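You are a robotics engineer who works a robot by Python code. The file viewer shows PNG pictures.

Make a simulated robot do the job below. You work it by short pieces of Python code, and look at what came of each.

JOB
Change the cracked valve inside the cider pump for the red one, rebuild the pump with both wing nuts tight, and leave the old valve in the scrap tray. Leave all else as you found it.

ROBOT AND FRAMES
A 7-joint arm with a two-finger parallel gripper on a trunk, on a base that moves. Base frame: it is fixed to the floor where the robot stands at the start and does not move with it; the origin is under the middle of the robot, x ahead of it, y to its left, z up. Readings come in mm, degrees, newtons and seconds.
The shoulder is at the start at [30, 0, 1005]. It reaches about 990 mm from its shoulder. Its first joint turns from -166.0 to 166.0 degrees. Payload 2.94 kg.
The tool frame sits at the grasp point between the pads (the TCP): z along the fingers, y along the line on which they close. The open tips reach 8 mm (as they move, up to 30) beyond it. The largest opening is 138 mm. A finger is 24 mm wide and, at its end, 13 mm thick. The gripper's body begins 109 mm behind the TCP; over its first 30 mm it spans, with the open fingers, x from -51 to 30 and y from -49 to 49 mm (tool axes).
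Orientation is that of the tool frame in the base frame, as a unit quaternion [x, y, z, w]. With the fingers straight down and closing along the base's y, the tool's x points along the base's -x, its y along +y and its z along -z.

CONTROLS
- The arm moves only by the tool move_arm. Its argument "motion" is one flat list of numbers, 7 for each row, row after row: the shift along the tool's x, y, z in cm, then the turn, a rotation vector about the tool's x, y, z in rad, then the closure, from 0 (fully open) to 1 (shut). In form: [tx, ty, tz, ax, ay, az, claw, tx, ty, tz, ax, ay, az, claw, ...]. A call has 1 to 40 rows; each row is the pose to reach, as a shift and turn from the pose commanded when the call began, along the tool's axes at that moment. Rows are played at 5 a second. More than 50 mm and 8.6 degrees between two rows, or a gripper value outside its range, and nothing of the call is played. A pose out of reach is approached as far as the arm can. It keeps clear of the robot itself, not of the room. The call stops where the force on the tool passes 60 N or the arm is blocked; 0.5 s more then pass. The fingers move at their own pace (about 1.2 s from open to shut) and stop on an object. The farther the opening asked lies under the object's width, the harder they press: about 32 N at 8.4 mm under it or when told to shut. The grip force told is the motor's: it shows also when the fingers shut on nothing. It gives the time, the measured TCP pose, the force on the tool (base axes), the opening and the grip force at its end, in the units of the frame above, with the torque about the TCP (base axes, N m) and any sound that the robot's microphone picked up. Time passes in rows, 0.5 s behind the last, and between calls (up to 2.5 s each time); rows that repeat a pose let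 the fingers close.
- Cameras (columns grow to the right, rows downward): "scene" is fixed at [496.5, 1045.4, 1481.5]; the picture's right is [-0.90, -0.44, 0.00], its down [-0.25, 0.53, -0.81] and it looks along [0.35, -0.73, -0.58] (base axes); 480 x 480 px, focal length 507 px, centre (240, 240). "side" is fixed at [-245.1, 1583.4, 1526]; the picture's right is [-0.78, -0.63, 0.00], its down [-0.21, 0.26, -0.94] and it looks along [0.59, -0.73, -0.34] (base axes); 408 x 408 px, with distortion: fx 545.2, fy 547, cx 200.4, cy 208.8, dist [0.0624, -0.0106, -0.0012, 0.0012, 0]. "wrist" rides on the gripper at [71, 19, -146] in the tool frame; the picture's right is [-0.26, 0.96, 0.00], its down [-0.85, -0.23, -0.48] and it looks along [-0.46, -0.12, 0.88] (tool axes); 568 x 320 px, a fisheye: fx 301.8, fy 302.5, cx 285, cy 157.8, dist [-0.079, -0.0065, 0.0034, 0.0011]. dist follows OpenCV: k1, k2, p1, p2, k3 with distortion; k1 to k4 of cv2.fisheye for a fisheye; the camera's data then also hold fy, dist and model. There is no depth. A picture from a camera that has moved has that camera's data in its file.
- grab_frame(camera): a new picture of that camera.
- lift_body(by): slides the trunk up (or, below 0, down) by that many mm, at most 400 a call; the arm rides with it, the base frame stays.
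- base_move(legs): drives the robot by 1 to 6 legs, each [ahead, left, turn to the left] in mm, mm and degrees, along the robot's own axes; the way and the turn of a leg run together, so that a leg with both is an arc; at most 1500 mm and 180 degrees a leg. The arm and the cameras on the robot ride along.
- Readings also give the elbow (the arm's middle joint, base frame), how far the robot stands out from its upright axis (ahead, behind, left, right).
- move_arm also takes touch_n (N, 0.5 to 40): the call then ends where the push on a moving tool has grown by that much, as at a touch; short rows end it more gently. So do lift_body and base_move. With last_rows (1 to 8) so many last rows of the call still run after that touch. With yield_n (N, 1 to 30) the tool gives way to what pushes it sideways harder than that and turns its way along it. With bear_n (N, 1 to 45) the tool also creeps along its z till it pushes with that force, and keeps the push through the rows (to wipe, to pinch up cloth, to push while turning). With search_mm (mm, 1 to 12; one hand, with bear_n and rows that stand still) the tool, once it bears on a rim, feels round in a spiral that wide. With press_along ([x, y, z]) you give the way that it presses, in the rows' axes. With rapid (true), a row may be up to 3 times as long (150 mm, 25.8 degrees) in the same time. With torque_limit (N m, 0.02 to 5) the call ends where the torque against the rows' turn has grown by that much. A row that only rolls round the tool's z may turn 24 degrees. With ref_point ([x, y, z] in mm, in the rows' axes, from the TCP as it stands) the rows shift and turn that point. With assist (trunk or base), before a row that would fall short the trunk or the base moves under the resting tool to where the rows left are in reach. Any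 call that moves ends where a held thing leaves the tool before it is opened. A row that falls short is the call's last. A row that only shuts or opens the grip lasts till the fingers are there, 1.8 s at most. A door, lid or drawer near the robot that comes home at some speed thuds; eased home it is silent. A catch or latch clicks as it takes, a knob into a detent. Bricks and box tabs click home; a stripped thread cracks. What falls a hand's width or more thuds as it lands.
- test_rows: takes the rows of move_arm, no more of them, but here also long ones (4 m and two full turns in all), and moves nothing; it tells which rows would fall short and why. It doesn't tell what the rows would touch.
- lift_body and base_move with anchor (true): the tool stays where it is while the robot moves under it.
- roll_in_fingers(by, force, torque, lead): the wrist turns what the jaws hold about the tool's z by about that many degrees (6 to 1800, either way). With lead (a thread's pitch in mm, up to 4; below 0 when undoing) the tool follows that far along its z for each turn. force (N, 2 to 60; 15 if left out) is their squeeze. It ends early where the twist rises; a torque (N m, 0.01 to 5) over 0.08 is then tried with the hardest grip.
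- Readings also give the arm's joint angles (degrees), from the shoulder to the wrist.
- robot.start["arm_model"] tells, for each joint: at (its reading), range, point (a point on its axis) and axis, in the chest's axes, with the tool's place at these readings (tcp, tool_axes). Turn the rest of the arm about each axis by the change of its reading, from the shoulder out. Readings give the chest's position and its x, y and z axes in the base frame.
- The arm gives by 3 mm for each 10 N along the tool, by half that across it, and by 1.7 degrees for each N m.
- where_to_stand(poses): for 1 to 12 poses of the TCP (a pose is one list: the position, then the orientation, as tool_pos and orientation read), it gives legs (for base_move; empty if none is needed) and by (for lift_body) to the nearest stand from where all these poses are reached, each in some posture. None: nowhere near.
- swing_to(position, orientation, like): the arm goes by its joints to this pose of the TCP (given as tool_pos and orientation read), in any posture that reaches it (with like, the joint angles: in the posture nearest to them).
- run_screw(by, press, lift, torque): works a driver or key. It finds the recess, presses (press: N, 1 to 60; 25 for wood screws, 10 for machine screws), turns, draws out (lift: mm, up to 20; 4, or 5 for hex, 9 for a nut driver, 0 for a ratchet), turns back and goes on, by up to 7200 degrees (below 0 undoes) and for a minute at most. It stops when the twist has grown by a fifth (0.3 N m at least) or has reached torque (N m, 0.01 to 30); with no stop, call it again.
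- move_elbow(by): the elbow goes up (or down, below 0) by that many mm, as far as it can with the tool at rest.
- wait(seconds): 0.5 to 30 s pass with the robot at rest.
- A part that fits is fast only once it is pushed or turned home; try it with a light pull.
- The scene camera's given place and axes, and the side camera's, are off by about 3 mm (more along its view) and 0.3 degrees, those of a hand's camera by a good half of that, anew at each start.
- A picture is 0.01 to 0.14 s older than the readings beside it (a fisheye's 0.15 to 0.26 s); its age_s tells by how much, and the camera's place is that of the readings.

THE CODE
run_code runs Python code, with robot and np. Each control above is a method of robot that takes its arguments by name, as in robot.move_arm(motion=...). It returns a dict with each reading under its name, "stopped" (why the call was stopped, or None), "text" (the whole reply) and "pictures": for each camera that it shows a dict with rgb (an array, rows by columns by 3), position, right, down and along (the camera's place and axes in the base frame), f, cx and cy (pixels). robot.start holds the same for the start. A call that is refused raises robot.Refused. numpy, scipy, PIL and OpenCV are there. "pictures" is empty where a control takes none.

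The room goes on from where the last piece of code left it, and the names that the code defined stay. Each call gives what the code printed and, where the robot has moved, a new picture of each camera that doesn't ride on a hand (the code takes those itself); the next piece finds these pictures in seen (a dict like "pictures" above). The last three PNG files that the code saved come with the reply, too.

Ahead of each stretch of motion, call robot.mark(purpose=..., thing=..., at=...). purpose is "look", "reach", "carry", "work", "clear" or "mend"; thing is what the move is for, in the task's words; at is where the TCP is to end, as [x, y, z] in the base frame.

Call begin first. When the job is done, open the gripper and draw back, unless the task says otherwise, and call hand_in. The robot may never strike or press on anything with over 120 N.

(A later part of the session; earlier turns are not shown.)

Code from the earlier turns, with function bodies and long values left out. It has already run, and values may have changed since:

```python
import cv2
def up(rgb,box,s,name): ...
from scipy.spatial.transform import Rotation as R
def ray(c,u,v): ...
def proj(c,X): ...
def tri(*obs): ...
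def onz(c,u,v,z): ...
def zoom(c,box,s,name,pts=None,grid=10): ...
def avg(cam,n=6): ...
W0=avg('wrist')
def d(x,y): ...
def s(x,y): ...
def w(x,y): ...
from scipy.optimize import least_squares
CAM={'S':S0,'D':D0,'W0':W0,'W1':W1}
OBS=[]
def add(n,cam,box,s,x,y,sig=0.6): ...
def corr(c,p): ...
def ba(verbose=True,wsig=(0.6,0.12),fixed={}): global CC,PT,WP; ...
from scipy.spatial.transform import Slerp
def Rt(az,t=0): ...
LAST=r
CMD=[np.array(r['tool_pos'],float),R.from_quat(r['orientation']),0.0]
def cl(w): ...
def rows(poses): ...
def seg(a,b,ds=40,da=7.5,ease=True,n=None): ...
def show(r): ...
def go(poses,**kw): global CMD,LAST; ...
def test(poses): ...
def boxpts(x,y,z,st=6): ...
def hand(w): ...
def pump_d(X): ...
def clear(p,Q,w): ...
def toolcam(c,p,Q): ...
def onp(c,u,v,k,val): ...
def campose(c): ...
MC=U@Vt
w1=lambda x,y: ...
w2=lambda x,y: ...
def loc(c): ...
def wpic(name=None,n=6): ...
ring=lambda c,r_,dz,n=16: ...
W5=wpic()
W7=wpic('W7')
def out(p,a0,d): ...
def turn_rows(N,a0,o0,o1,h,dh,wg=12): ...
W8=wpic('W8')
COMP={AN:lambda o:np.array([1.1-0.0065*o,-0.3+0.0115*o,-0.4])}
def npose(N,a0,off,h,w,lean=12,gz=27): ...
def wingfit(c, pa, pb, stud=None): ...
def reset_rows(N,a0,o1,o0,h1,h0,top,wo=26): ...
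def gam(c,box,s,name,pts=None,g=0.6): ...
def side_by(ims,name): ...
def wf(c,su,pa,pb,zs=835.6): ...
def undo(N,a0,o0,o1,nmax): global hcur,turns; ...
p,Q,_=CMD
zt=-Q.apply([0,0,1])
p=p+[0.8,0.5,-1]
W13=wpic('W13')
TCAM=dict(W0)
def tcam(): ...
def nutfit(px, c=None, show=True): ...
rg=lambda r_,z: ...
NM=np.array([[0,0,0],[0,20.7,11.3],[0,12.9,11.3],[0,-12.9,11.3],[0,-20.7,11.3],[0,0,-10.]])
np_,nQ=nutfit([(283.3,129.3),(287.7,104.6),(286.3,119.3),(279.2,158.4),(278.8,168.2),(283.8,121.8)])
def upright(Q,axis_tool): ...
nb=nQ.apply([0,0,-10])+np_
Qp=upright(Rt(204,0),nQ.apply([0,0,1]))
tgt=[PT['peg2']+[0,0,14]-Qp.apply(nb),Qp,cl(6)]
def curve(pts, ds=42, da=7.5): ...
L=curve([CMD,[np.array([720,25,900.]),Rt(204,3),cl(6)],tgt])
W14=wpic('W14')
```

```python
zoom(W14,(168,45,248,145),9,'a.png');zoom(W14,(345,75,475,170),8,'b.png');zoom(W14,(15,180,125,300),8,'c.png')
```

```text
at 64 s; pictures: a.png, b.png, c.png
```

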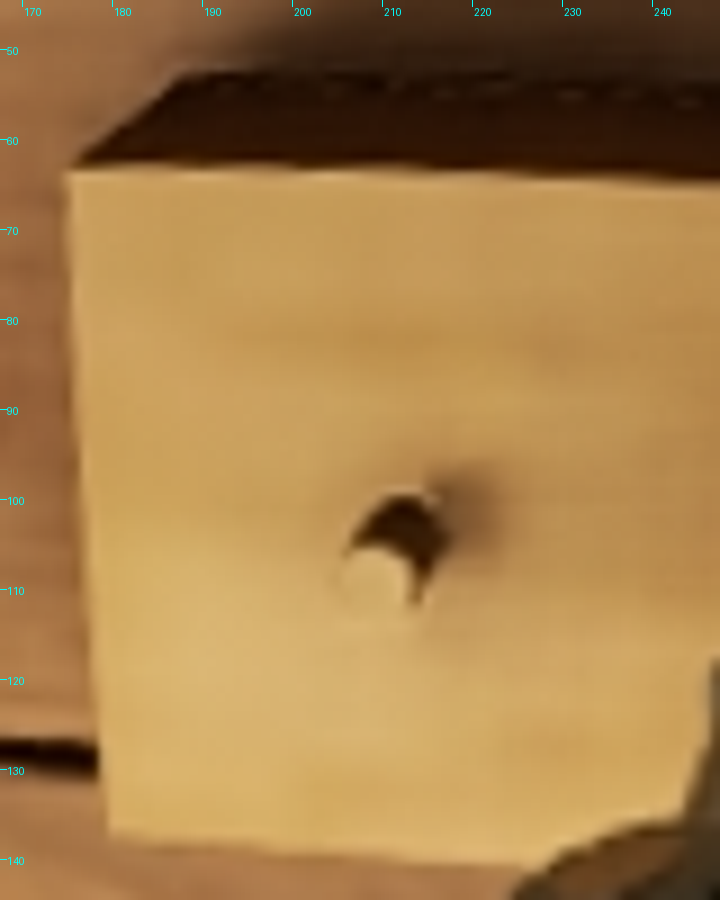

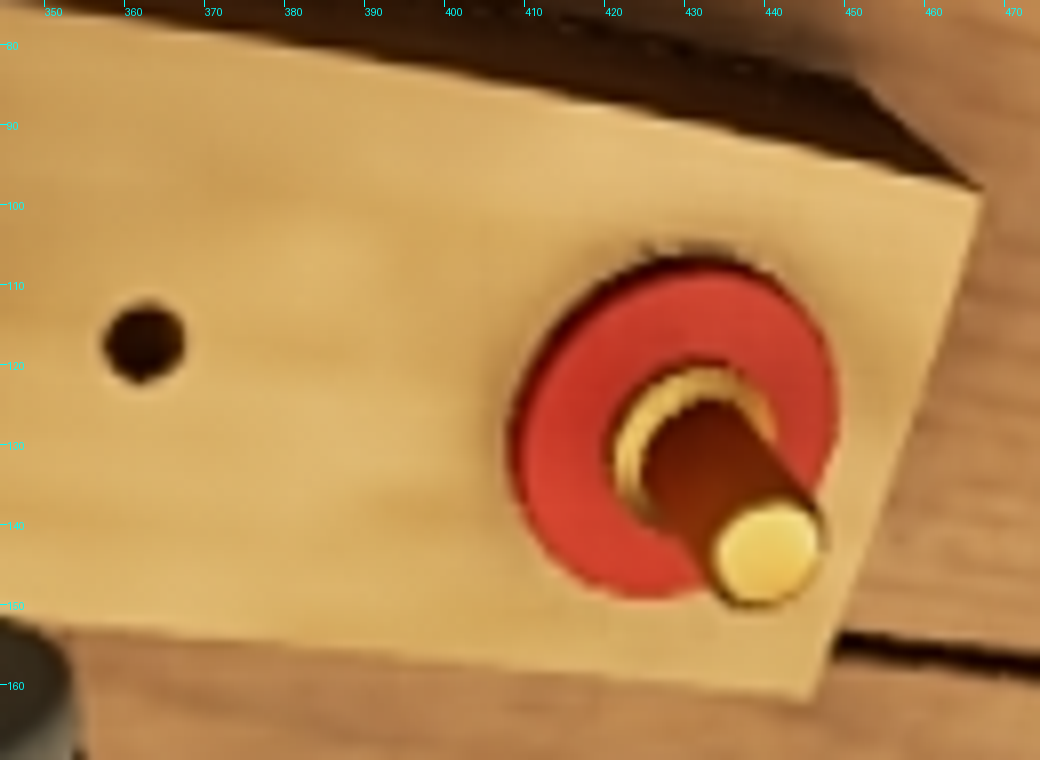

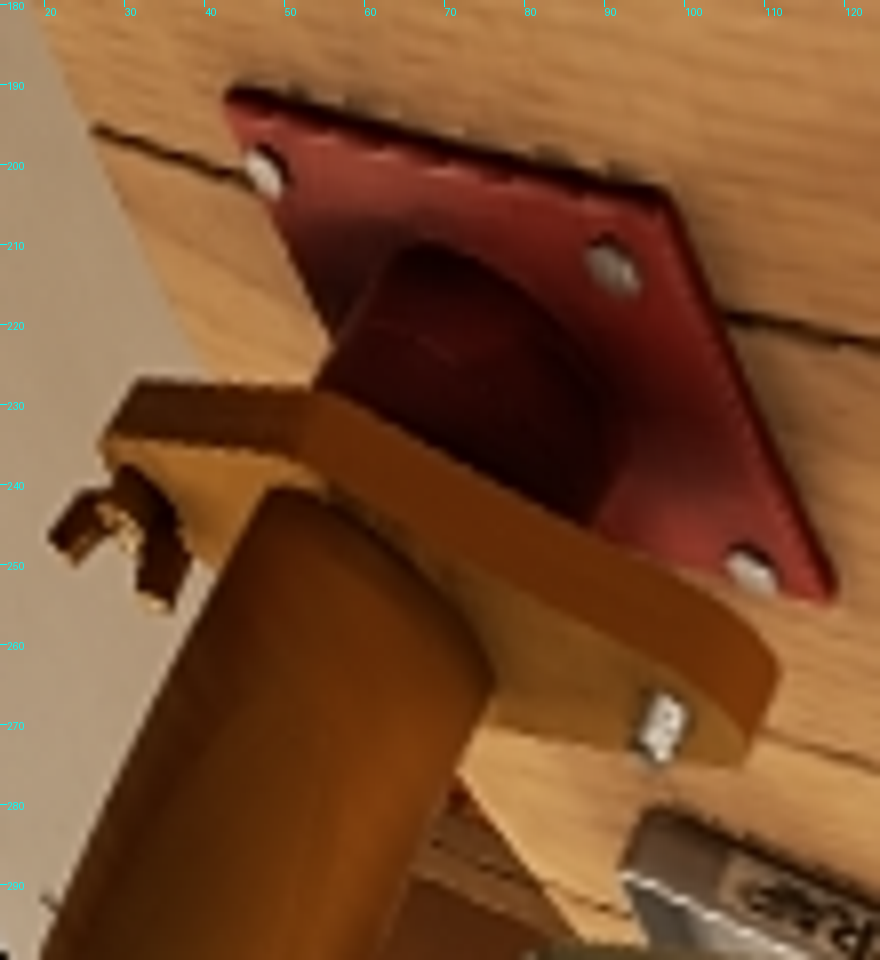

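```python
for n,x,y,sg in [('c3',65,170,.5),('c4',108,836,.5),('peg1',376,583,.6)]: add(n,'W14',(168,45),9,x,y,sg)
for n,x,y,sg in [('hole',145,343,.4),('knobtop',768,551,.4),('c2',984,190,.5),('c1',811,703,.5),('c2b',852,77,.8)]: add(n,'W14',(345,75),8,x,y,sg)
for n,x,y,sg in [('sc3',263,174,.6),('sc2',611,270,.6),('sc1',750,575,.6),('studN',655,757,.8),('studF',122,525,1)]: add(n,'W14',(15,180),8,x,y,sg)
add('studF','W1',(160,185),10,128,455,.5)
ba(wsig=(0.7,0.15))
def intool(name,X):
    # a world point of the fit, as seen from that picture's true tool pose
    c=CC[name];M=np.array([c['right'],c['down'],c['along']]);y=M@(np.array(X)-c['position'])
    t=tcam();return t['position']+np.array([t['right'],t['down'],t['along']]).T@y
pg=intool('W14',PT['peg2']);print('peg in tool',pg,'nut bottom',nb,'diff world',CMD[1].apply(pg-nb))
```

```text
cam [[ 1.89  1.64 -1.9  -0.38  0.14  0.07]
 [ 0.26  0.16 -0.57 -0.23 -0.02  0.01]
 [ 0.58  0.17  0.45 -0.08 -0.03  0.02]
 [ 0.02 -0.2  -0.26  0.05 -0.07 -0.01]
 [ 0.33  0.21  0.09 -0.08  0.03  0.19]
 [ 0.17 -0.5  -0.01  0.1   0.02  0.  ]
 [-0.29 -0.22  0.1   0.05 -0.05 -0.04]
 [ 0.1   0.11  0.02 -0.04  0.03  0.02]
 [ 0.   -0.39 -0.04  0.06  0.    0.  ]
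 [-0.26  0.21  0.02 -0.03 -0.04 -0.  ]
 [ 0.51  0.29  0.03 -0.04  0.07  0.01]
 [-0.    0.    0.   -0.    0.   -0.  ]
 [-0.49  0.51  0.07 -0.11 -0.01 -0.14]]
boss [ 835.3 -159.  1006.5] [ 4.2 10.1  4.6] [('S', 0.1), ('D', 0.2)]
c1 [635.8 252.  788.1] [1.  1.1 2.3] [('S', 0.4), ('W0', 0.5), ('D', 0.5), ('W1', 0.3), ('W14', 0.2)]
c2 [575.4 247.2 788.4] [1.  1.1 2.2] [('S', 0.1), ('W0', 0.2), ('D', 0.2), ('W14', 0.0)]
c2b [575.  245.8 760.3] [1.1 1.1 2.3] [('S', 0.2), ('W0', 0.4), ('D', 0.5), ('W14', 0.4)]
c3 [590.6  27.8 787.9] [0.8 0.7 2.4] [('S', 0.2), ('W0', 0.1), ('D', 0.3), ('W1', 0.3), ('W3', 0.4), ('W14', 0.2)]
c4 [650.2  31.7 787.9] [0.8 0.7 2.3] [('S', 0.2), ('W0', 0.3), ('D', 0.3), ('W1', 0.7), ('W3', 0.4), ('W14', 0.2)]
hnear [ 833.5 -120.3 1046.3] [ 4.3 10.1  4.4] [('S', 0.2), ('D', 0.3)]
hole [611.  164.4 788.7] [0.9 0.9 2.3] [('S', 0.4), ('W0', 0.3), ('D', 0.2), ('W1', 0.2), ('W14', 0.1)]
knobtop [607.4 219.5 813.7] [0.9 1.  2.2] [('S', 0.3), ('W0', 0.3), ('D', 0.2), ('W1', 0.0), ('W14', 0.1)]
pc [ 780.5 -100.5  763.7] [1.6 2.  3.2] [('S', 0.2), ('D', 0.3), ('W0', 0.6), ('W1', 0.5)]
peg1 [618.4  57.7 797.5] [0.9 0.7 2.4] [('W1', 0.4), ('W0', 0.2), ('S', 0.3), ('W3', 0.3), ('W14', 0.1)]
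peg2 [614.9 109.4 797.5] [1.1 1.  2.9] [('W1', 0.1), ('W0', 0.3), ('S', 0.2)]
sc1 [ 870.1 -108.4  768.3] [0.8 1.  2.9] [('S', 0.4), ('D', 0.1), ('W2', 0.5), ('W3', 0.2), ('W4', 0.4), ('W14', 0.5)]
sc2 [ 793.5 -113.5  768.1] [0.6 0.8 2.7] [('S', 0.2), ('D', 0.3), ('W0', 0.4), ('W1', 0.2), ('W2', 0.1), ('W3', 0.1), ('W14', 0.2)]
sc3 [ 800.1 -207.8  767.8] [1.6 2.  3.2] [('S', 0.4), ('D', 0.3), ('W0', 0.2), ('W1', 0.3), ('W14', 0.4)]
studF [ 840.9 -231.2  831.8] [3.2 3.2 4.2] [('W14', 0.8), ('W1', 0.2)]
studN [830.5 -88.2 833.8] [0.5 0.7 2.5] [('W1', 0.2), ('S', 0.2), ('D', 1.5), ('W2', 0.2), ('W3', 0.0), ('W4', 0.1), ('W6', 0.1), ('W7', 0.1), ('W8', 0.1), ('W14', 1.1)]
tc [ 545.5 -314.2  756.3] [1.7 4.3 4.6] [('S', 1.3), ('D', 0.1), ('W1', 0.6), ('W0', 1.5)]
peg in tool [ 2.85790171  1.26295922 42.6070532 ] nut bottom [ 2.70709758  0.4318837  29.33184516] diff world [  0.70572756   0.59925137 -13.26979364]
at 64 s; pictures: none, as the robot has not moved
```

```python
p,Q,c=CMD;p0=p+[0.2,0.55,0]
before=CMD[0].copy()
r=go([[p0-[0,0,d_],Q,c] for d_ in (4,8,12,16,19,22,24)],touch_n=3)
print(r['text'].split('\n')[0:2])
W15=wpic()
gam(W15,(245,70,325,180),10,'a.png',g=0.8)
```

```text
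t 65.6 stop stopped in row 4: the force on the tool changed by as much as was asked; the commanded pose now lies on the row's line, as far along as the tool got pos [615.5, 111.8, 830.6] err [0. 0. 0.] [0. 0. 0.] F [-0.3, 0.1, 0.0] T [-0.01, 0.02, 0.01] w 16.0 g 31.7 J [-9.6, 19.5, 30.1, 120.7, -20.4, 40.4, 29.1] trunk [-225.0, 229.0]
    joints allow a turn about the tool's z of: [220.0, -240.0]
    stopped in row 4: the force on the tool changed by as much as was asked; the commanded pose now lies on the row's line, as far along as the tool got
['time_s: 65.6', 'tool_pos: [615.5, 111.8, 830.6]']
campose [614.3 110.9 830.5] err [-1.2 -0.9 -0.1] [-0.01  0.04 -0.11]
at 66 s; pictures: scene, side, a.png
```

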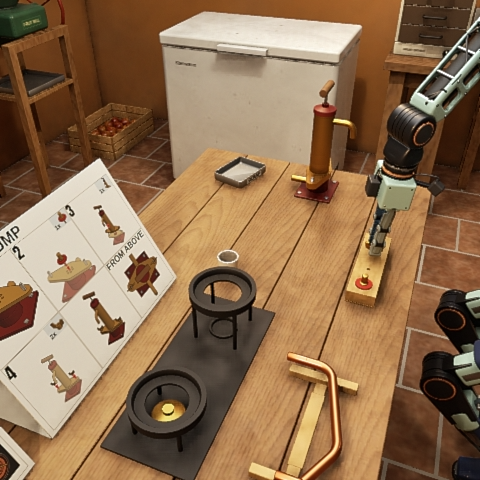

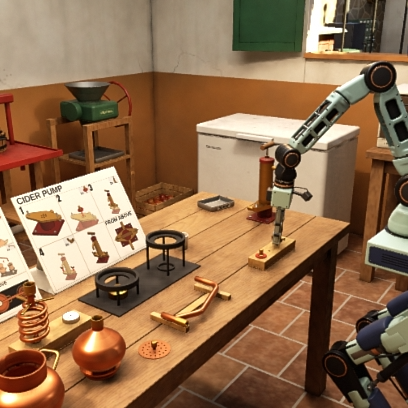

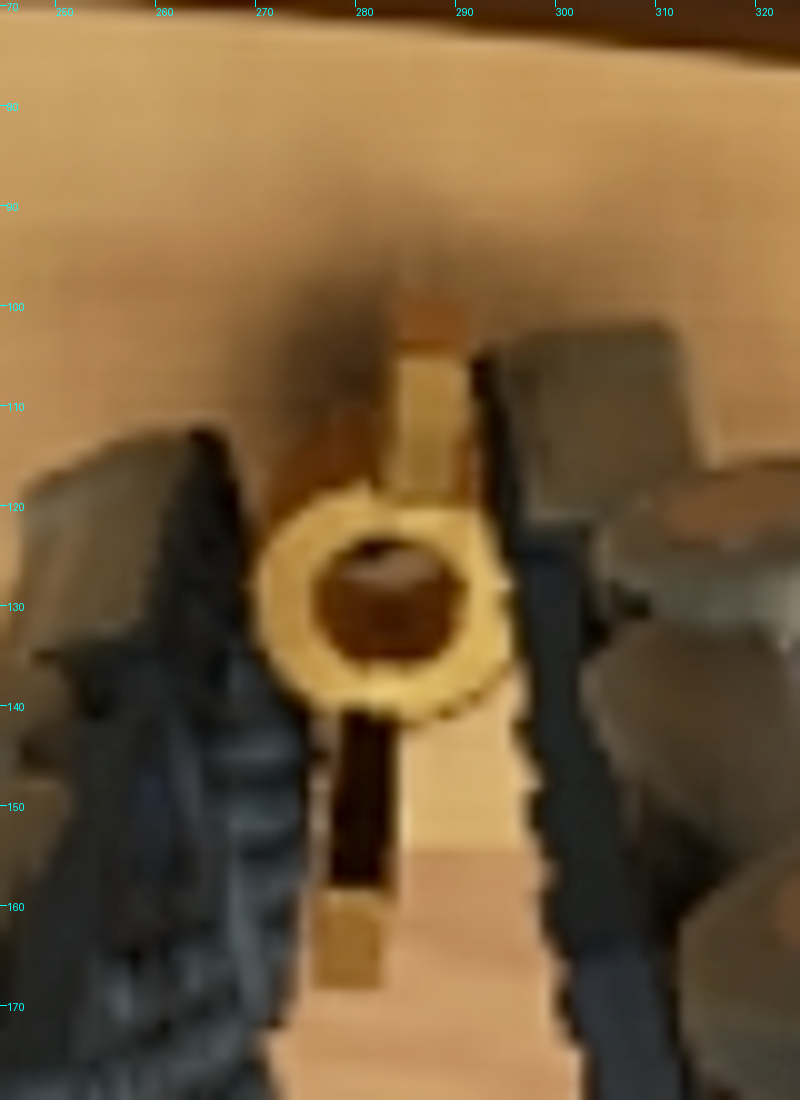

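```python
from scipy.ndimage import map_coordinates
def patch(c,X,half=6,st=0.4):
    g=np.arange(-half,half+1e-6,st);xx,yy=np.meshgrid(g,g)
    P_=proj(c,np.c_[xx.ravel(),yy.ravel(),0*xx.ravel()]+X)
    return np.stack([map_coordinates(c['rgb'][...,k].astype(np.float32),[P_[:,1],P_[:,0]],order=1).reshape(xx.shape) for k in range(3)],-1)
def track(n,src,dst,half=6,search=4,sig=0.4):
    o=[o for o in OBS if o[0]==n and o[1]==src][0]
    cs=CC[src];X=onz(cs,o[2],o[3],PT[n][2]);cd=corr(CAM[dst],WP);st=0.2
    a=patch(cs,X,half,st);b=patch(cd,X,half+search,st)
    m=cv2.matchTemplate(b,a,cv2.TM_CCOEFF_NORMED);iy,ix=np.unravel_index(m.argmax(),m.shape)
    d_=np.array([ix*st-search,iy*st-search,0]);u,v=proj(cd,X+d_)[0]
    print(n,d_[:2].round(1),round(float(m.max()),2),end='; ')
    if m.max()>0.8: OBS.append((n,dst,u,v,sig))
CAM['W15']=W15
for n in ('c3','c4','peg1','hole','knobtop','c1','c2'): track(n,'W14','W15')
ba(False,wsig=(0.7,0.15));print()
pg=intool('W15',PT['peg2']);print('peg in tool',pg)
gam(W15,(260,100,305,150),18,'a.png',pts=np.vstack([proj(tcam(),pg+np.array(rg(3.2,0))),proj(tcam(),pg+np.array(rg(3.2,9)))]),g=0.6)
print(PT['peg1'],PT['peg2'],PT['hole'],PT['knobtop'])
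```

```text
c3 [ 0.6 -3.2] 0.99; c4 [ 0. -3.] 0.97; peg1 [ 0.8 -3. ] 0.99; hole [ 0.4 -1.8] 0.99; knobtop [ 0.4 -1.2] 0.98; c1 [-0.2 -1.4] 0.95; c2 [ 0. -1.] 0.99; 
peg in tool [ 3.00707238 -2.23823198 31.72838009]
[618.92995629  56.86816342 798.3105761 ] [615.40233405 108.69808048 797.91296206] [611.50900774 163.5670416  789.121182  ] [607.79023393 218.58726899 814.05048445]
at 66 s; pictures: a.png
```

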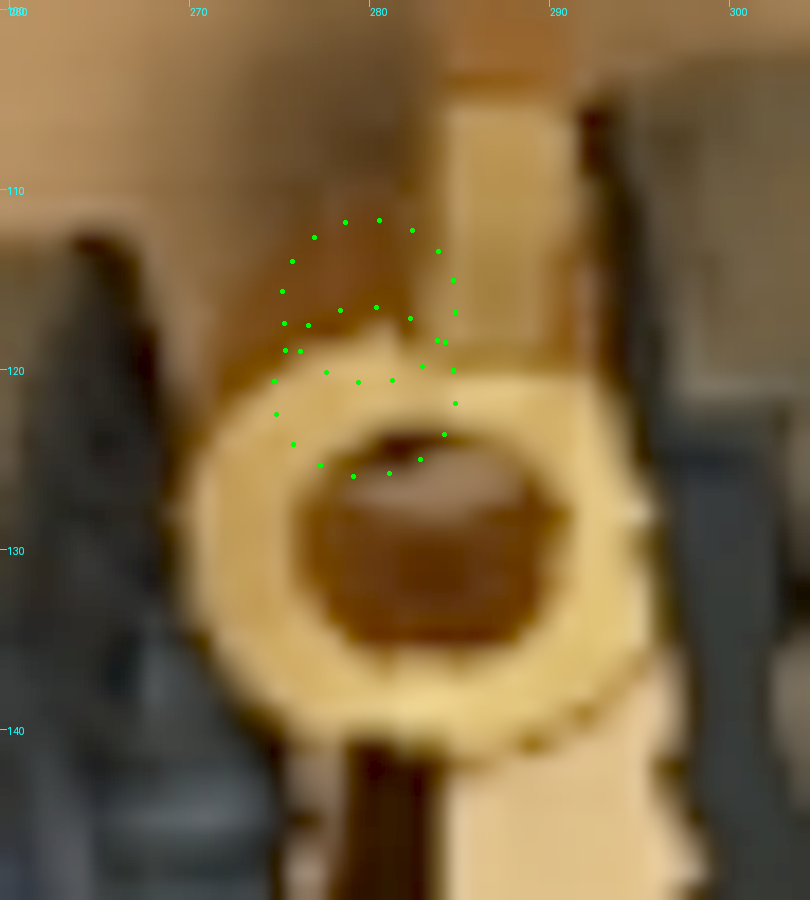

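```python
def go(poses,**kw):
    global LAST,CMD
    start=CMD
    r=robot.move_arm(motion=rows(poses),**kw);LAST=r
    if r['stopped']:
        # commanded pose lies on the rows' line: take the point nearest to the measured pose
        P_=[start]+list(poses);m=np.array(r['tool_pos']);Qm=R.from_quat(r['orientation']);best=None
        import re
        k=re.search(r'row (\d+)',r['stopped']);k=int(k.group(1)) if k else len(poses)
        for i in range(0,min(k,len(poses))):
            sl=Slerp([0,1],R.concatenate([P_[i][1],P_[i+1][1]]))
            for u in np.linspace(0,1,41):
                p=np.array(P_[i][0])*(1-u)+np.array(P_[i+1][0])*u;Q=sl(u)
                e=np.linalg.norm(p-m)+np.degrees((Q.inv()*Qm).magnitude())
                if best is None or e<best[0]: best=(e,p,Q,P_[i+1][2])
        CMD=list(best[1:])
    else: CMD=[np.array(poses[-1][0],float),poses[-1][1],poses[-1][2]]
    show(r);return r
CMD=[np.array([p0[0],p0[1],831.5]),Q,c]
p=CMD[0]+[-0.1,-2.7,0]
r=go([[p+[0,1.3,0.8],Q,c],[p+[0,0,0.8],Q,c]]+[[p-[0,0,d_],Q,c] for d_ in (2,5,8,11)],touch_n=3)
W16=wpic()
gam(W16,(245,70,325,180),10,'a.png',g=0.8)
```

```text
t 67.6 stop stopped in row 6: the force on the tool changed by as much as was asked; the commanded pose now lies on the row's line, as far along as the tool got pos [615.1, 108.9, 820.9] err [-0.9  1.4  0. ] [-0.1  0.2  0. ] F [0.0, 0.1, 0.5] T [0.02, 0.02, 0.0] w 16.0 g 31.1 J [-9.9, 20.3, 29.3, 121.6, -21.4, 38.8, 29.7] trunk [-225.0, 229.0]
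    joints allow a turn about the tool's z of: [220.0, -240.0]
    stopped in row 6: the force on the tool changed by as much as was asked; the commanded pose now lies on the row's line, as far along as the tool got
campose [614.  107.6 820.8] err [-2.   0.1 -0.1] [-0.04  0.21 -0.01]
at 68 s; pictures: scene, side, a.png
```

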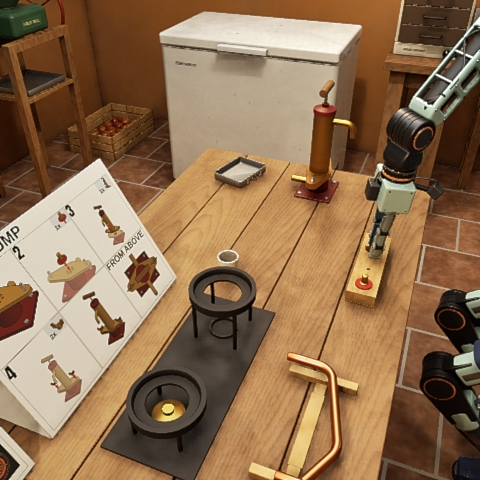

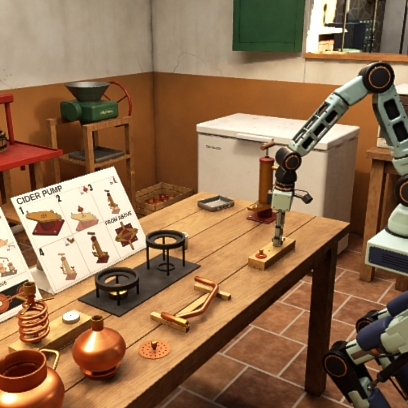

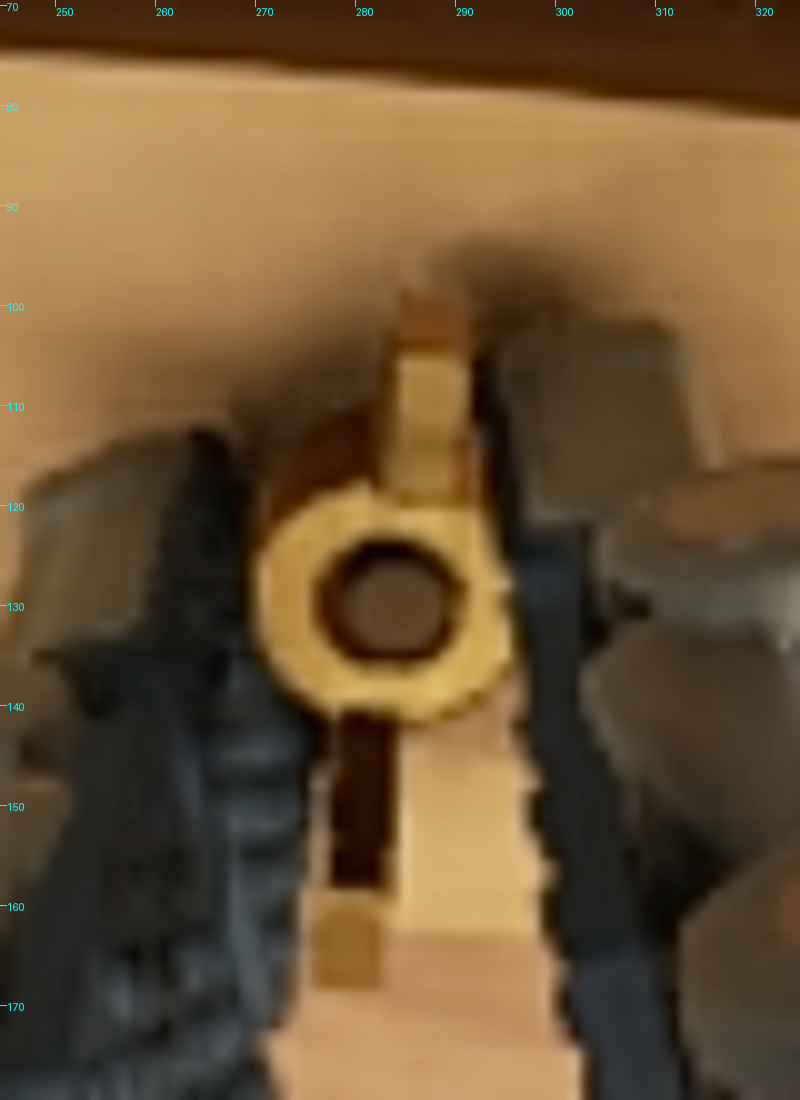

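```python
CAM['W16']=W16
for n in ('c3','c4','peg1','hole','knobtop','c1','c2'): track(n,'W14','W16')
add('peg2','W16',(245,70),10,392,607,0.4)
ba(False,wsig=(0.8,0.15));print(PT['peg2'],PT['studN'],WP)
PLACE1=[CMD[0].copy(),CMD[1]];NUT1=(np_,nQ)
AF=273.7;NF=np.array([839.6,-228.0,835.3]);COMP[AF]=lambda o:np.zeros(3)
for ln in (12,14):
    print(ln,[(o,round(clear(*npose(NF,AF,o,-4,26,ln)[:2],26)),round(clear(*out(npose(NF,AF,o,22,26,ln),AF,5)[:2],26))) for o in range(-130,91,10)])
p,Q,_=CMD
Bf=out(npose(NF,AF,0,24,28),AF,3)
L=[[p,Q,cl(26)],[p+[0,0,12],Q,cl(26)]]
L+=curve([L[-1],[p+[5,-10,55],Q,cl(27)],[np.array([665,-130,900.]),Rt(222,3),cl(28)],[np.array([730,-262,905.]),Rt(250,8),cl(28)],[np.array([810,-265,900.]),Rt(268,11),cl(28)],Bf])
print(len(L),[round(clear(a,b,28)) for a,b,c in L]);test(L)
```

```text
c3 [ 0.2 -2.2] 0.99; c4 [-1.2 -2. ] 0.93; peg1 [ 0.4 -2. ] 0.99; hole [ 0. -1.] 1.0; knobtop [ 0.  -0.6] 0.98; c1 [-0.2 -0.4] 0.89; c2 [-0.4 -0.4] 0.98; [615.77218774 107.96010776 798.92177363] [830.47607934 -88.17762722 835.14626067] [ 0.8435918   0.60893159  1.53207506 -0.12259396 -0.08849043 -0.04094994]
12 [(-130, 9, 9), (-120, 12, 11), (-110, 11, 15), (-100, 12, 17), (-90, 13, 18), (-80, 12, 17), (-70, 11, 15), (-60, 12, 11), (-50, 14, 13), (-40, 13, 11), (-30, 11, 9), (-20, 15, 13), (-10, 19, 16), (0, 21, 18), (10, 19, 16), (20, 15, 13), (30, 11, 9), (40, 13, 11), (50, 14, 13), (60, 12, 11), (70, 11, 15), (80, 12, 17), (90, 13, 18)]
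14 [(-130, 14, 13), (-120, 13, 17), (-110, 12, 17), (-100, 13, 18), (-90, 14, 19), (-80, 13, 18), (-70, 12, 17), (-60, 13, 17), (-50, 16, 19), (-40, 18, 17), (-30, 16, 15), (-20, 19, 19), (-10, 24, 23), (0, 25, 24), (10, 24, 23), (20, 19, 19), (30, 16, 15), (40, 18, 17), (50, 16, 19), (60, 13, 17), (70, 12, 17), (80, 13, 18), (90, 14, 19)]
21 [251, 251, 248, 244, 236, 219, 193, 159, 121, 83, 52, 39, 53, 69, 75, 60, 46, 39, 36, 25, 15]
every row is in reach
at 68 s; pictures: scene, side
```

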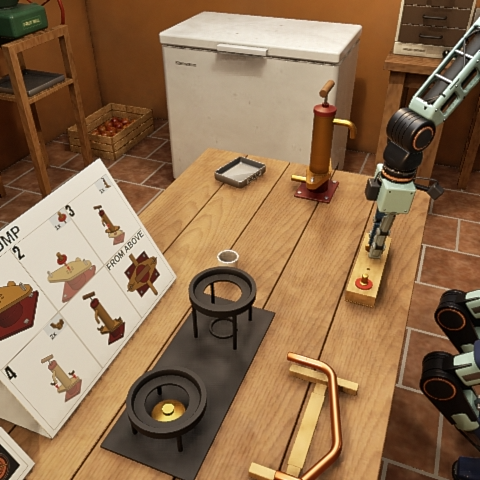

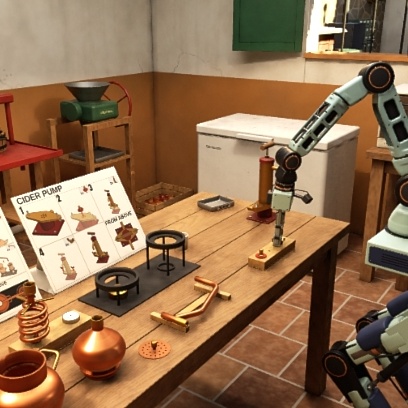

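```python
robot.mark(purpose='clear',thing='near wing nut',at=list(p+[0,0,25]))
go([[p,Q,cl(26)],[p+[0,0,10],Q,cl(26)],[p+[0,0,26],Q,cl(26)]])
Bf=out(npose(NF,AF,18,26,28),AF,5)
L=curve([CMD,[p+[8,-25,62],Rt(206,0),cl(27)],[np.array([660,-135,900.]),Rt(228,3),cl(28)],[np.array([730,-268,905.]),Rt(260,8),cl(28)],[np.array([810,-268,902.]),Rt(284,11),cl(28)],Bf])
print(len(L),[round(clear(a,b,28)) for a,b,c in L])
robot.mark(purpose='reach',thing='far wing nut',at=list(npose(NF,AF,18,-4,28)[0]))
go(L+[Bf])
W17=wpic('W17')
zoom(W17,(0,0,568,320),2,'b.png',grid=50)
gam(W17,(235,65,335,175),10,'a.png',pts=proj(corr(W17,WP),NF),g=0.8)
```

```text
t 68.9 stop None pos [616.2, 109.3, 845.5] err [ 0.2  1.8 -1.4] [-0.1  0.2  0. ] F [0.8, 0.0, -1.2] T [-0.02, 0.01, 0.0] w 26.0 g 0.0 J [-8.4, 17.4, 30.8, 120.4, -18.3, 42.3, 26.8] trunk [-225.0, 229.0]
    joints allow a turn about the tool's z of: [160.0, -240.0]
20 [242, 231, 214, 192, 164, 133, 101, 70, 49, 43, 57, 72, 79, 65, 52, 41, 34, 31, 20, 13]
t 73.3 stop None pos [839.8, -239.2, 886.2] err [-0.5 -0.6 -1.5] [-0.1  0.2  0. ] F [0.0, -0.8, 1.0] T [0.02, 0.0, 0.0] w 27.1 g 0.1 J [34.0, 45.0, 30.5, 70.2, -10.0, 72.6, -119.4] trunk [-225.0, 229.0]
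    joints allow a turn about the tool's z of: [320.0, -70.0]
campose [ 841.2 -240.7  885.9] err [ 0.9 -2.1 -1.8] [-0.17  0.09 -0.13]
at 73 s; pictures: scene, side, b.png, a.png
```

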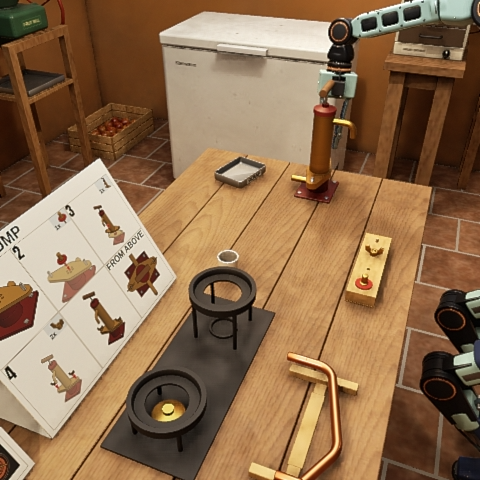

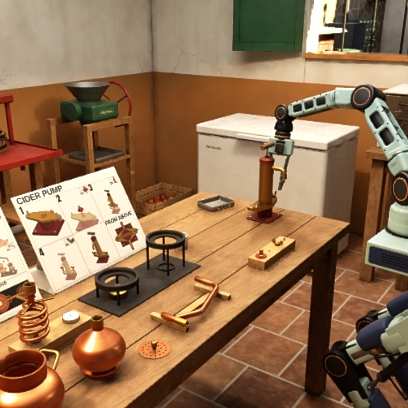

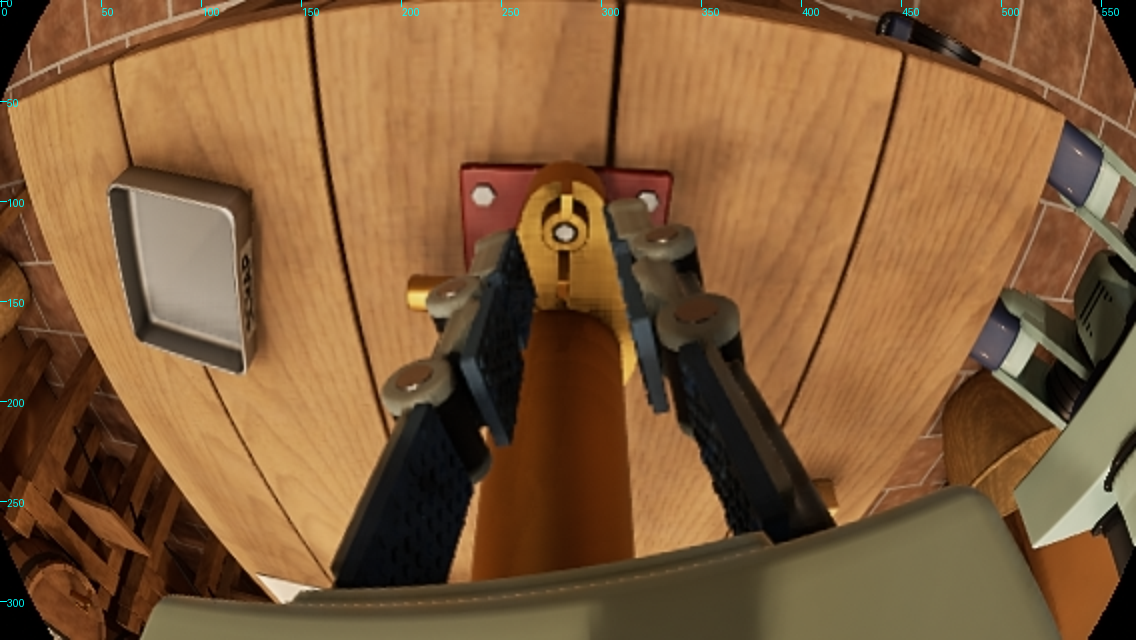

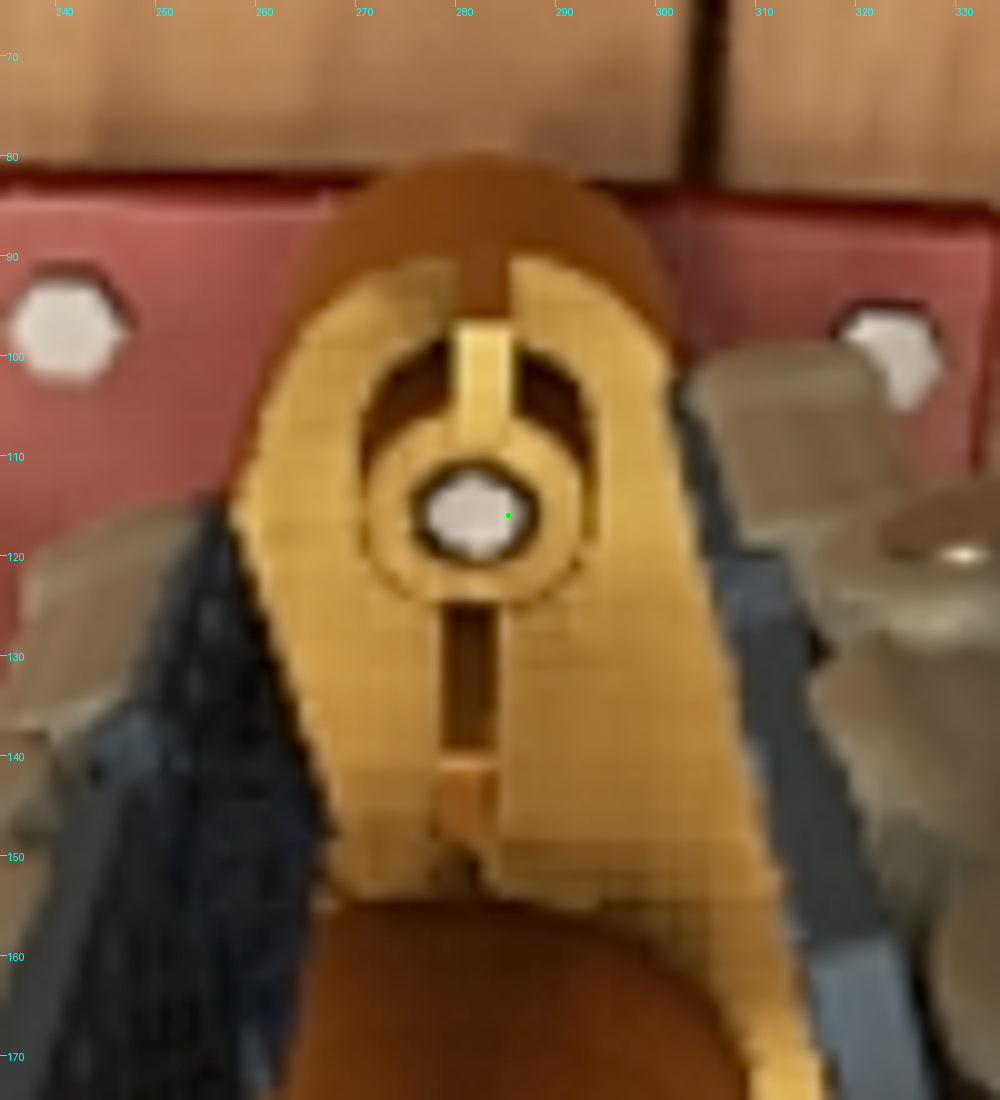

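```python
add('studF','W17',(235,65),10,474,511,0.4);add('sc3','W17',(235,65),10,889,358,0.8)
ba(False,wsig=(0.8,0.15));print(PT['studF'],PT['studN'],WP)
sf=onz(CC['W17'],281.9,115.6,PT['studN'][2]);print(sf)
print('wing',wingfit(W17,(282.9,96.3),(281,149),onz(corr(W17,WP),281.9,115.6,835.2)))
NFc=CMD[0]+CMD[1].apply(intool('W17',sf));print('stud in commanded frame',NFc)
```

```text
[ 840.87061488 -228.72560748  835.80345707] [830.70618151 -87.85600874 835.97606394] [ 1.13071537  0.89789994  0.95301598 -0.13606303 -0.08452999 -0.08217162]
[ 841.  -228.8  836. ]
wing (np.float64(845.9), np.float64(0.15), np.float64(42.7), np.float64(-179.3))
stud in commanded frame [ 840.99480241 -226.22599314  838.09041117]
at 73 s; pictures: none, as the robot has not moved
```

```python
NF=np.array([841.0,-227.0,837.0])
G=npose(NF,AF,20,-3.5,26)
go([out(npose(NF,AF,19,15,26),AF,1),npose(NF,AF,20,6,26),npose(NF,AF,20,0,26),G,G])
W18=wpic('W18')
gam(W18,(245,85,325,180),10,'a.png',g=0.8)
```

```text
t 74.6 stop None pos [842.2, -233.3, 860.4] err [ 0.8 -0.7  0.5] [ 0.1  0.  -0.2] F [0.2, 1.4, 0.0] T [-0.01, -0.04, 0.0] w 25.9 g 0.0 J [33.8, 46.5, 30.6, 72.1, -10.7, 69.2, -120.7] trunk [-225.0, 229.0]
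    joints allow a turn about the tool's z of: [330.0, -70.0]
campose [ 841.8 -234.   860. ] err [ 0.4 -1.4  0.1] [ 0.06 -0.02 -0.24]
at 75 s; pictures: scene, side, a.png
```

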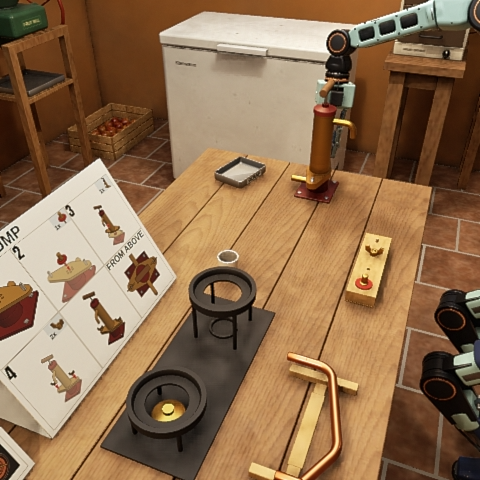

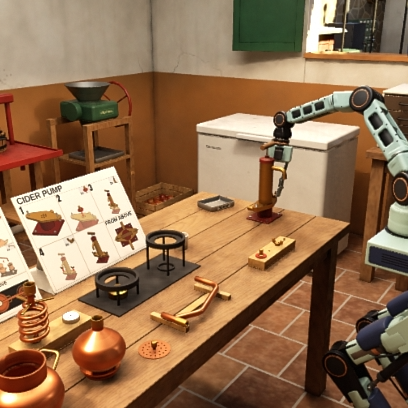

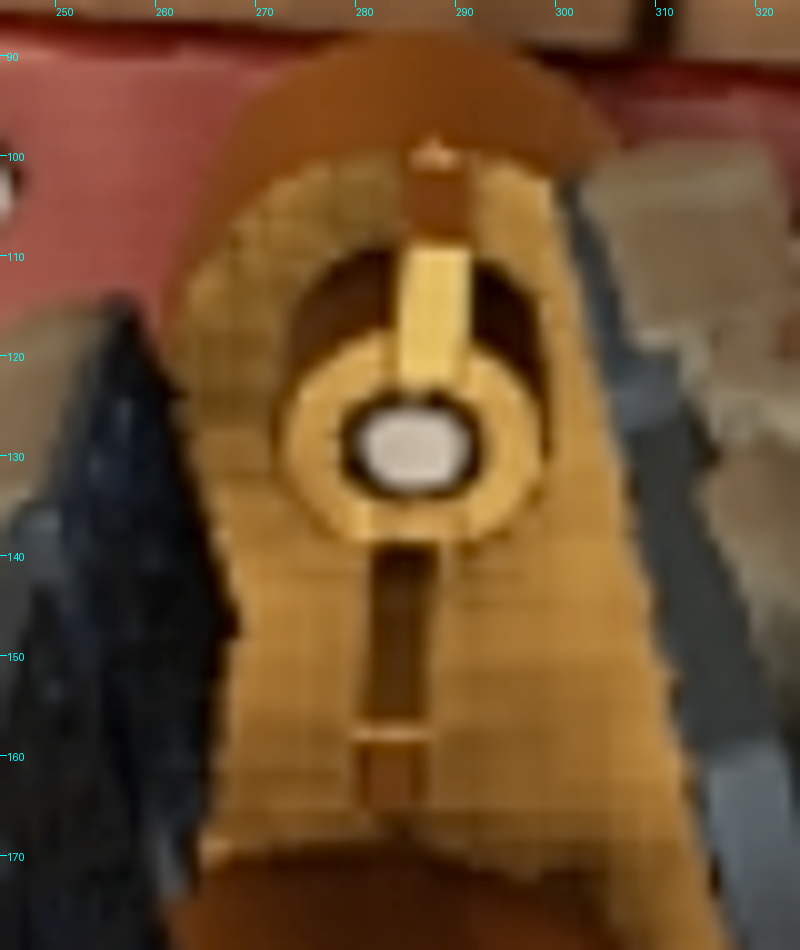

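```python
add('studF','W18',(245,85),10,413,446,0.4)
NF=np.array([840.2,-227.4,837.0])
robot.mark(purpose='work',thing='far wing nut',at=list(npose(NF,AF,65,-3.5,6)[0]))
go([npose(NF,AF,20,-3.5,6)]*2+[npose(NF,AF,o,-3.5+(o-20)/360*2,6) for o in (24,31,39,47,56,65)],torque_limit=1.5)
W19=wpic()
gam(W19,(245,85,325,180),10,'a.png',g=0.8)
```

```text
t 77.1 stop None pos [841.9, -233.6, 861.2] err [ 1.3 -0.6  1. ] [-0.4  0.1 -0.1] F [2.0, -1.6, 0.6] T [-0.14, 0.12, -0.03] w 16.4 g 29.3 J [38.6, 48.9, 40.2, 72.4, -18.9, 70.4, -160.7] trunk [-225.0, 229.0]
    joints allow a turn about the tool's z of: [360.0, -30.0]
campose [ 842.1 -233.6  859.8] err [ 1.5 -0.6 -0.4] [-0.41  0.06 -0.27]
at 77 s; pictures: scene, side, a.png
```

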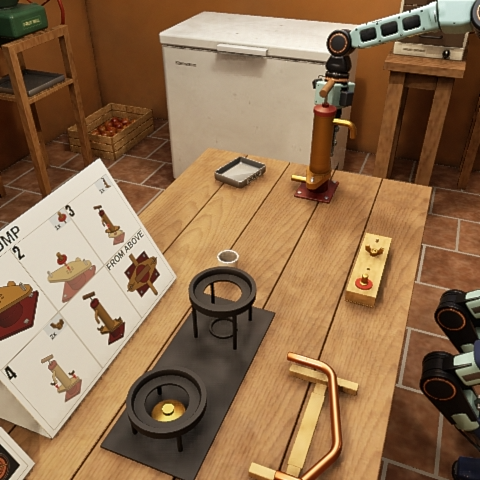

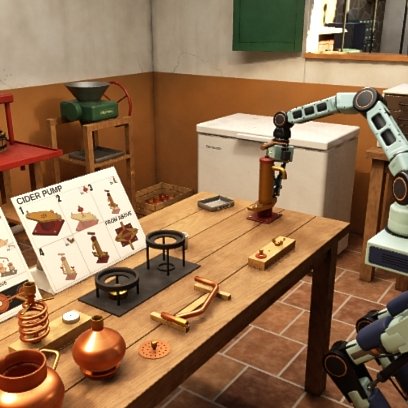

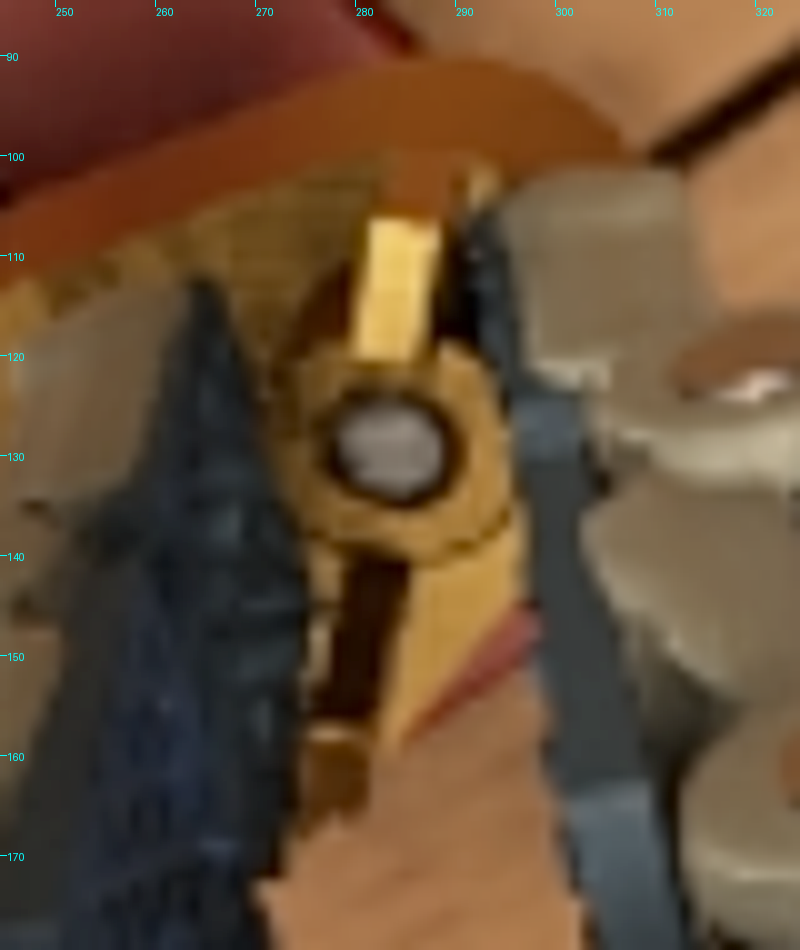

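```python
turns=0.12
L=reset_rows(NF,AF,65,-115,-3.3,-4.5,21)
print([round(clear(p,Q,26)) for p,Q,c in L])
go(L)
W20=wpic('W20')
gam(W20,(245,85,325,180),10,'a.png',g=0.8)
```

```text
[10, 10, 11, 9, 14, 17, 9, 15, 13, 17, 14, 10, 10, 10]
t 80.5 stop None pos [840.3, -233.3, 857.9] err [-0.3 -0.3 -1. ] [-0.  0. -0.] F [-0.9, -0.7, -0.5] T [-0.02, -0.03, 0.0] w 26.5 g 0.0 J [17.4, 43.1, 1.9, 72.6, 10.7, 68.8, 1.0] trunk [-225.0, 229.0]
    joints allow a turn about the tool's z of: [190.0, -210.0]
campose [ 839.2 -231.7  858. ] err [-1.4  1.3 -0.9] [ 0.06  0.11 -0.23]
at 81 s; pictures: scene, side, a.png
```

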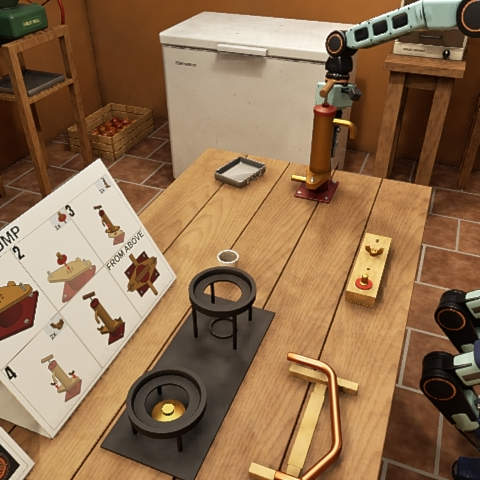

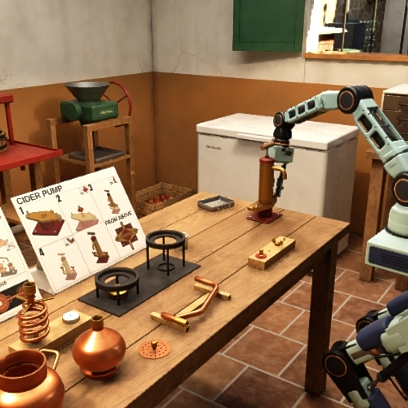

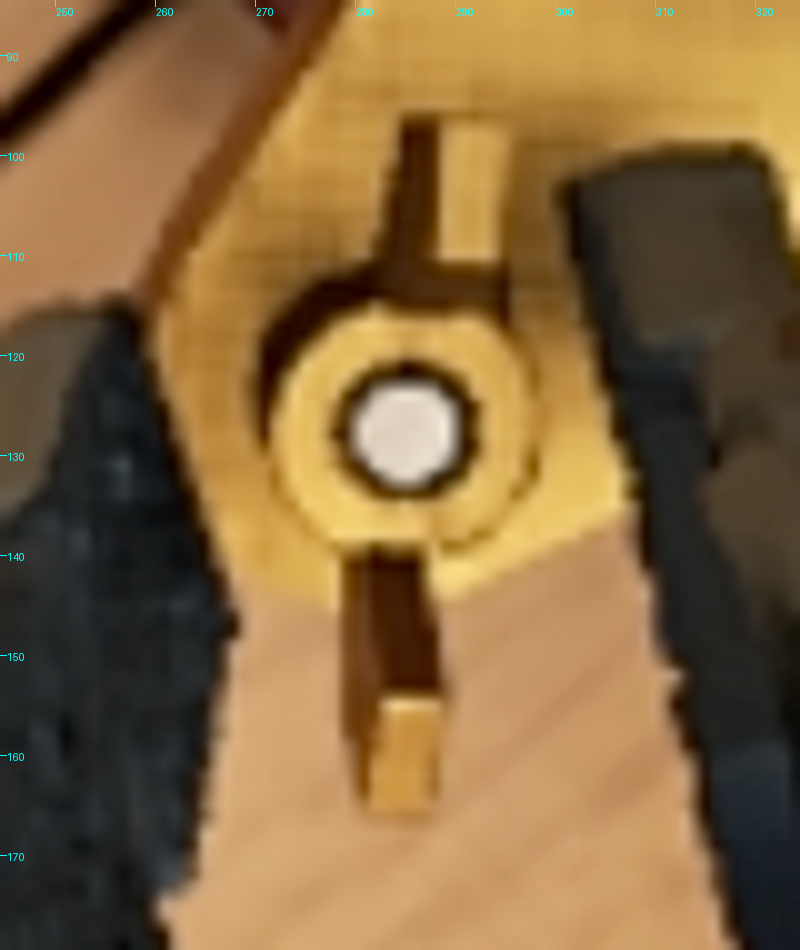

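```python
add('studF','W20',(245,85),10,405,431,0.4)
r=go(turn_rows(NF,AF,-115,65,-4.5,2.5));turns+=0.5;hcur=-2
pics=[wpic()]
def undo2(N,a0,o0,o1,nmax):
    global turns,hcur
    pics=[]
    for i in range(nmax):
        rise=turns;h0=-5.3+rise
        r=go(reset_rows(N,a0,o1,o0,hcur,h0,21+rise)+turn_rows(N,a0,o0,o1,h0,2.5));turns+=0.5;hcur=h0+2.5
        pics.append(avg('wrist',3));print('turns',turns)
        if r['stopped'] or r['gripper_width']<15.8 or r['gripper_width']>18.5 or np.linalg.norm(r['contact_force'])>10: break
    return pics
if not r['stopped'] and r['gripper_width']>15.8: pics+=undo2(NF,AF,-115,65,2)
side_by([gam(c,(260,95,305,172),8,None) for c in pics],'a.png')
```

```text
t 83.4 stop None pos [839.9, -232.2, 860.8] err [-0.7  0.8 -0.6] [-0.1  0.1  0.2] F [-0.9, 1.0, -1.6] T [-0.12, 0.1, -0.02] w 16.4 g 14.6 J [39.0, 49.1, 40.8, 72.5, -19.2, 70.5, -160.9] trunk [-225.0, 229.0]
    joints allow a turn about the tool's z of: [360.0, -30.0]
campose [ 839.3 -232.4  860.6] err [-1.2  0.6 -0.8] [-0.18  0.04  0.25]
t 89.2 stop None pos [839.1, -231.6, 860.3] err [-1.5  1.4 -0.9] [-0.1  0.1  0.3] F [-2.8, 1.1, 0.4] T [-0.07, 0.19, -0.04] w 16.4 g 15.6 J [39.7, 49.5, 42.2, 72.6, -20.3, 70.7, -160.2] trunk [-225.0, 229.0]
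    joints allow a turn about the tool's z of: [360.0, -30.0]
turns 1.12
t 95.2 stop None pos [840.4, -232.5, 862.5] err [-0.2  0.5  0.8] [-0.2  0.1  0.2] F [-1.8, 2.3, 2.8] T [-0.1, 0.11, -0.04] w 16.4 g 14.9 J [40.4, 50.1, 43.7, 72.3, -21.7, 71.2, -159.4] trunk [-225.0, 229.0]
    joints allow a turn about the tool's z of: [360.0, -30.0]
turns 1.62
at 95 s; pictures: scene, side, a.png
```

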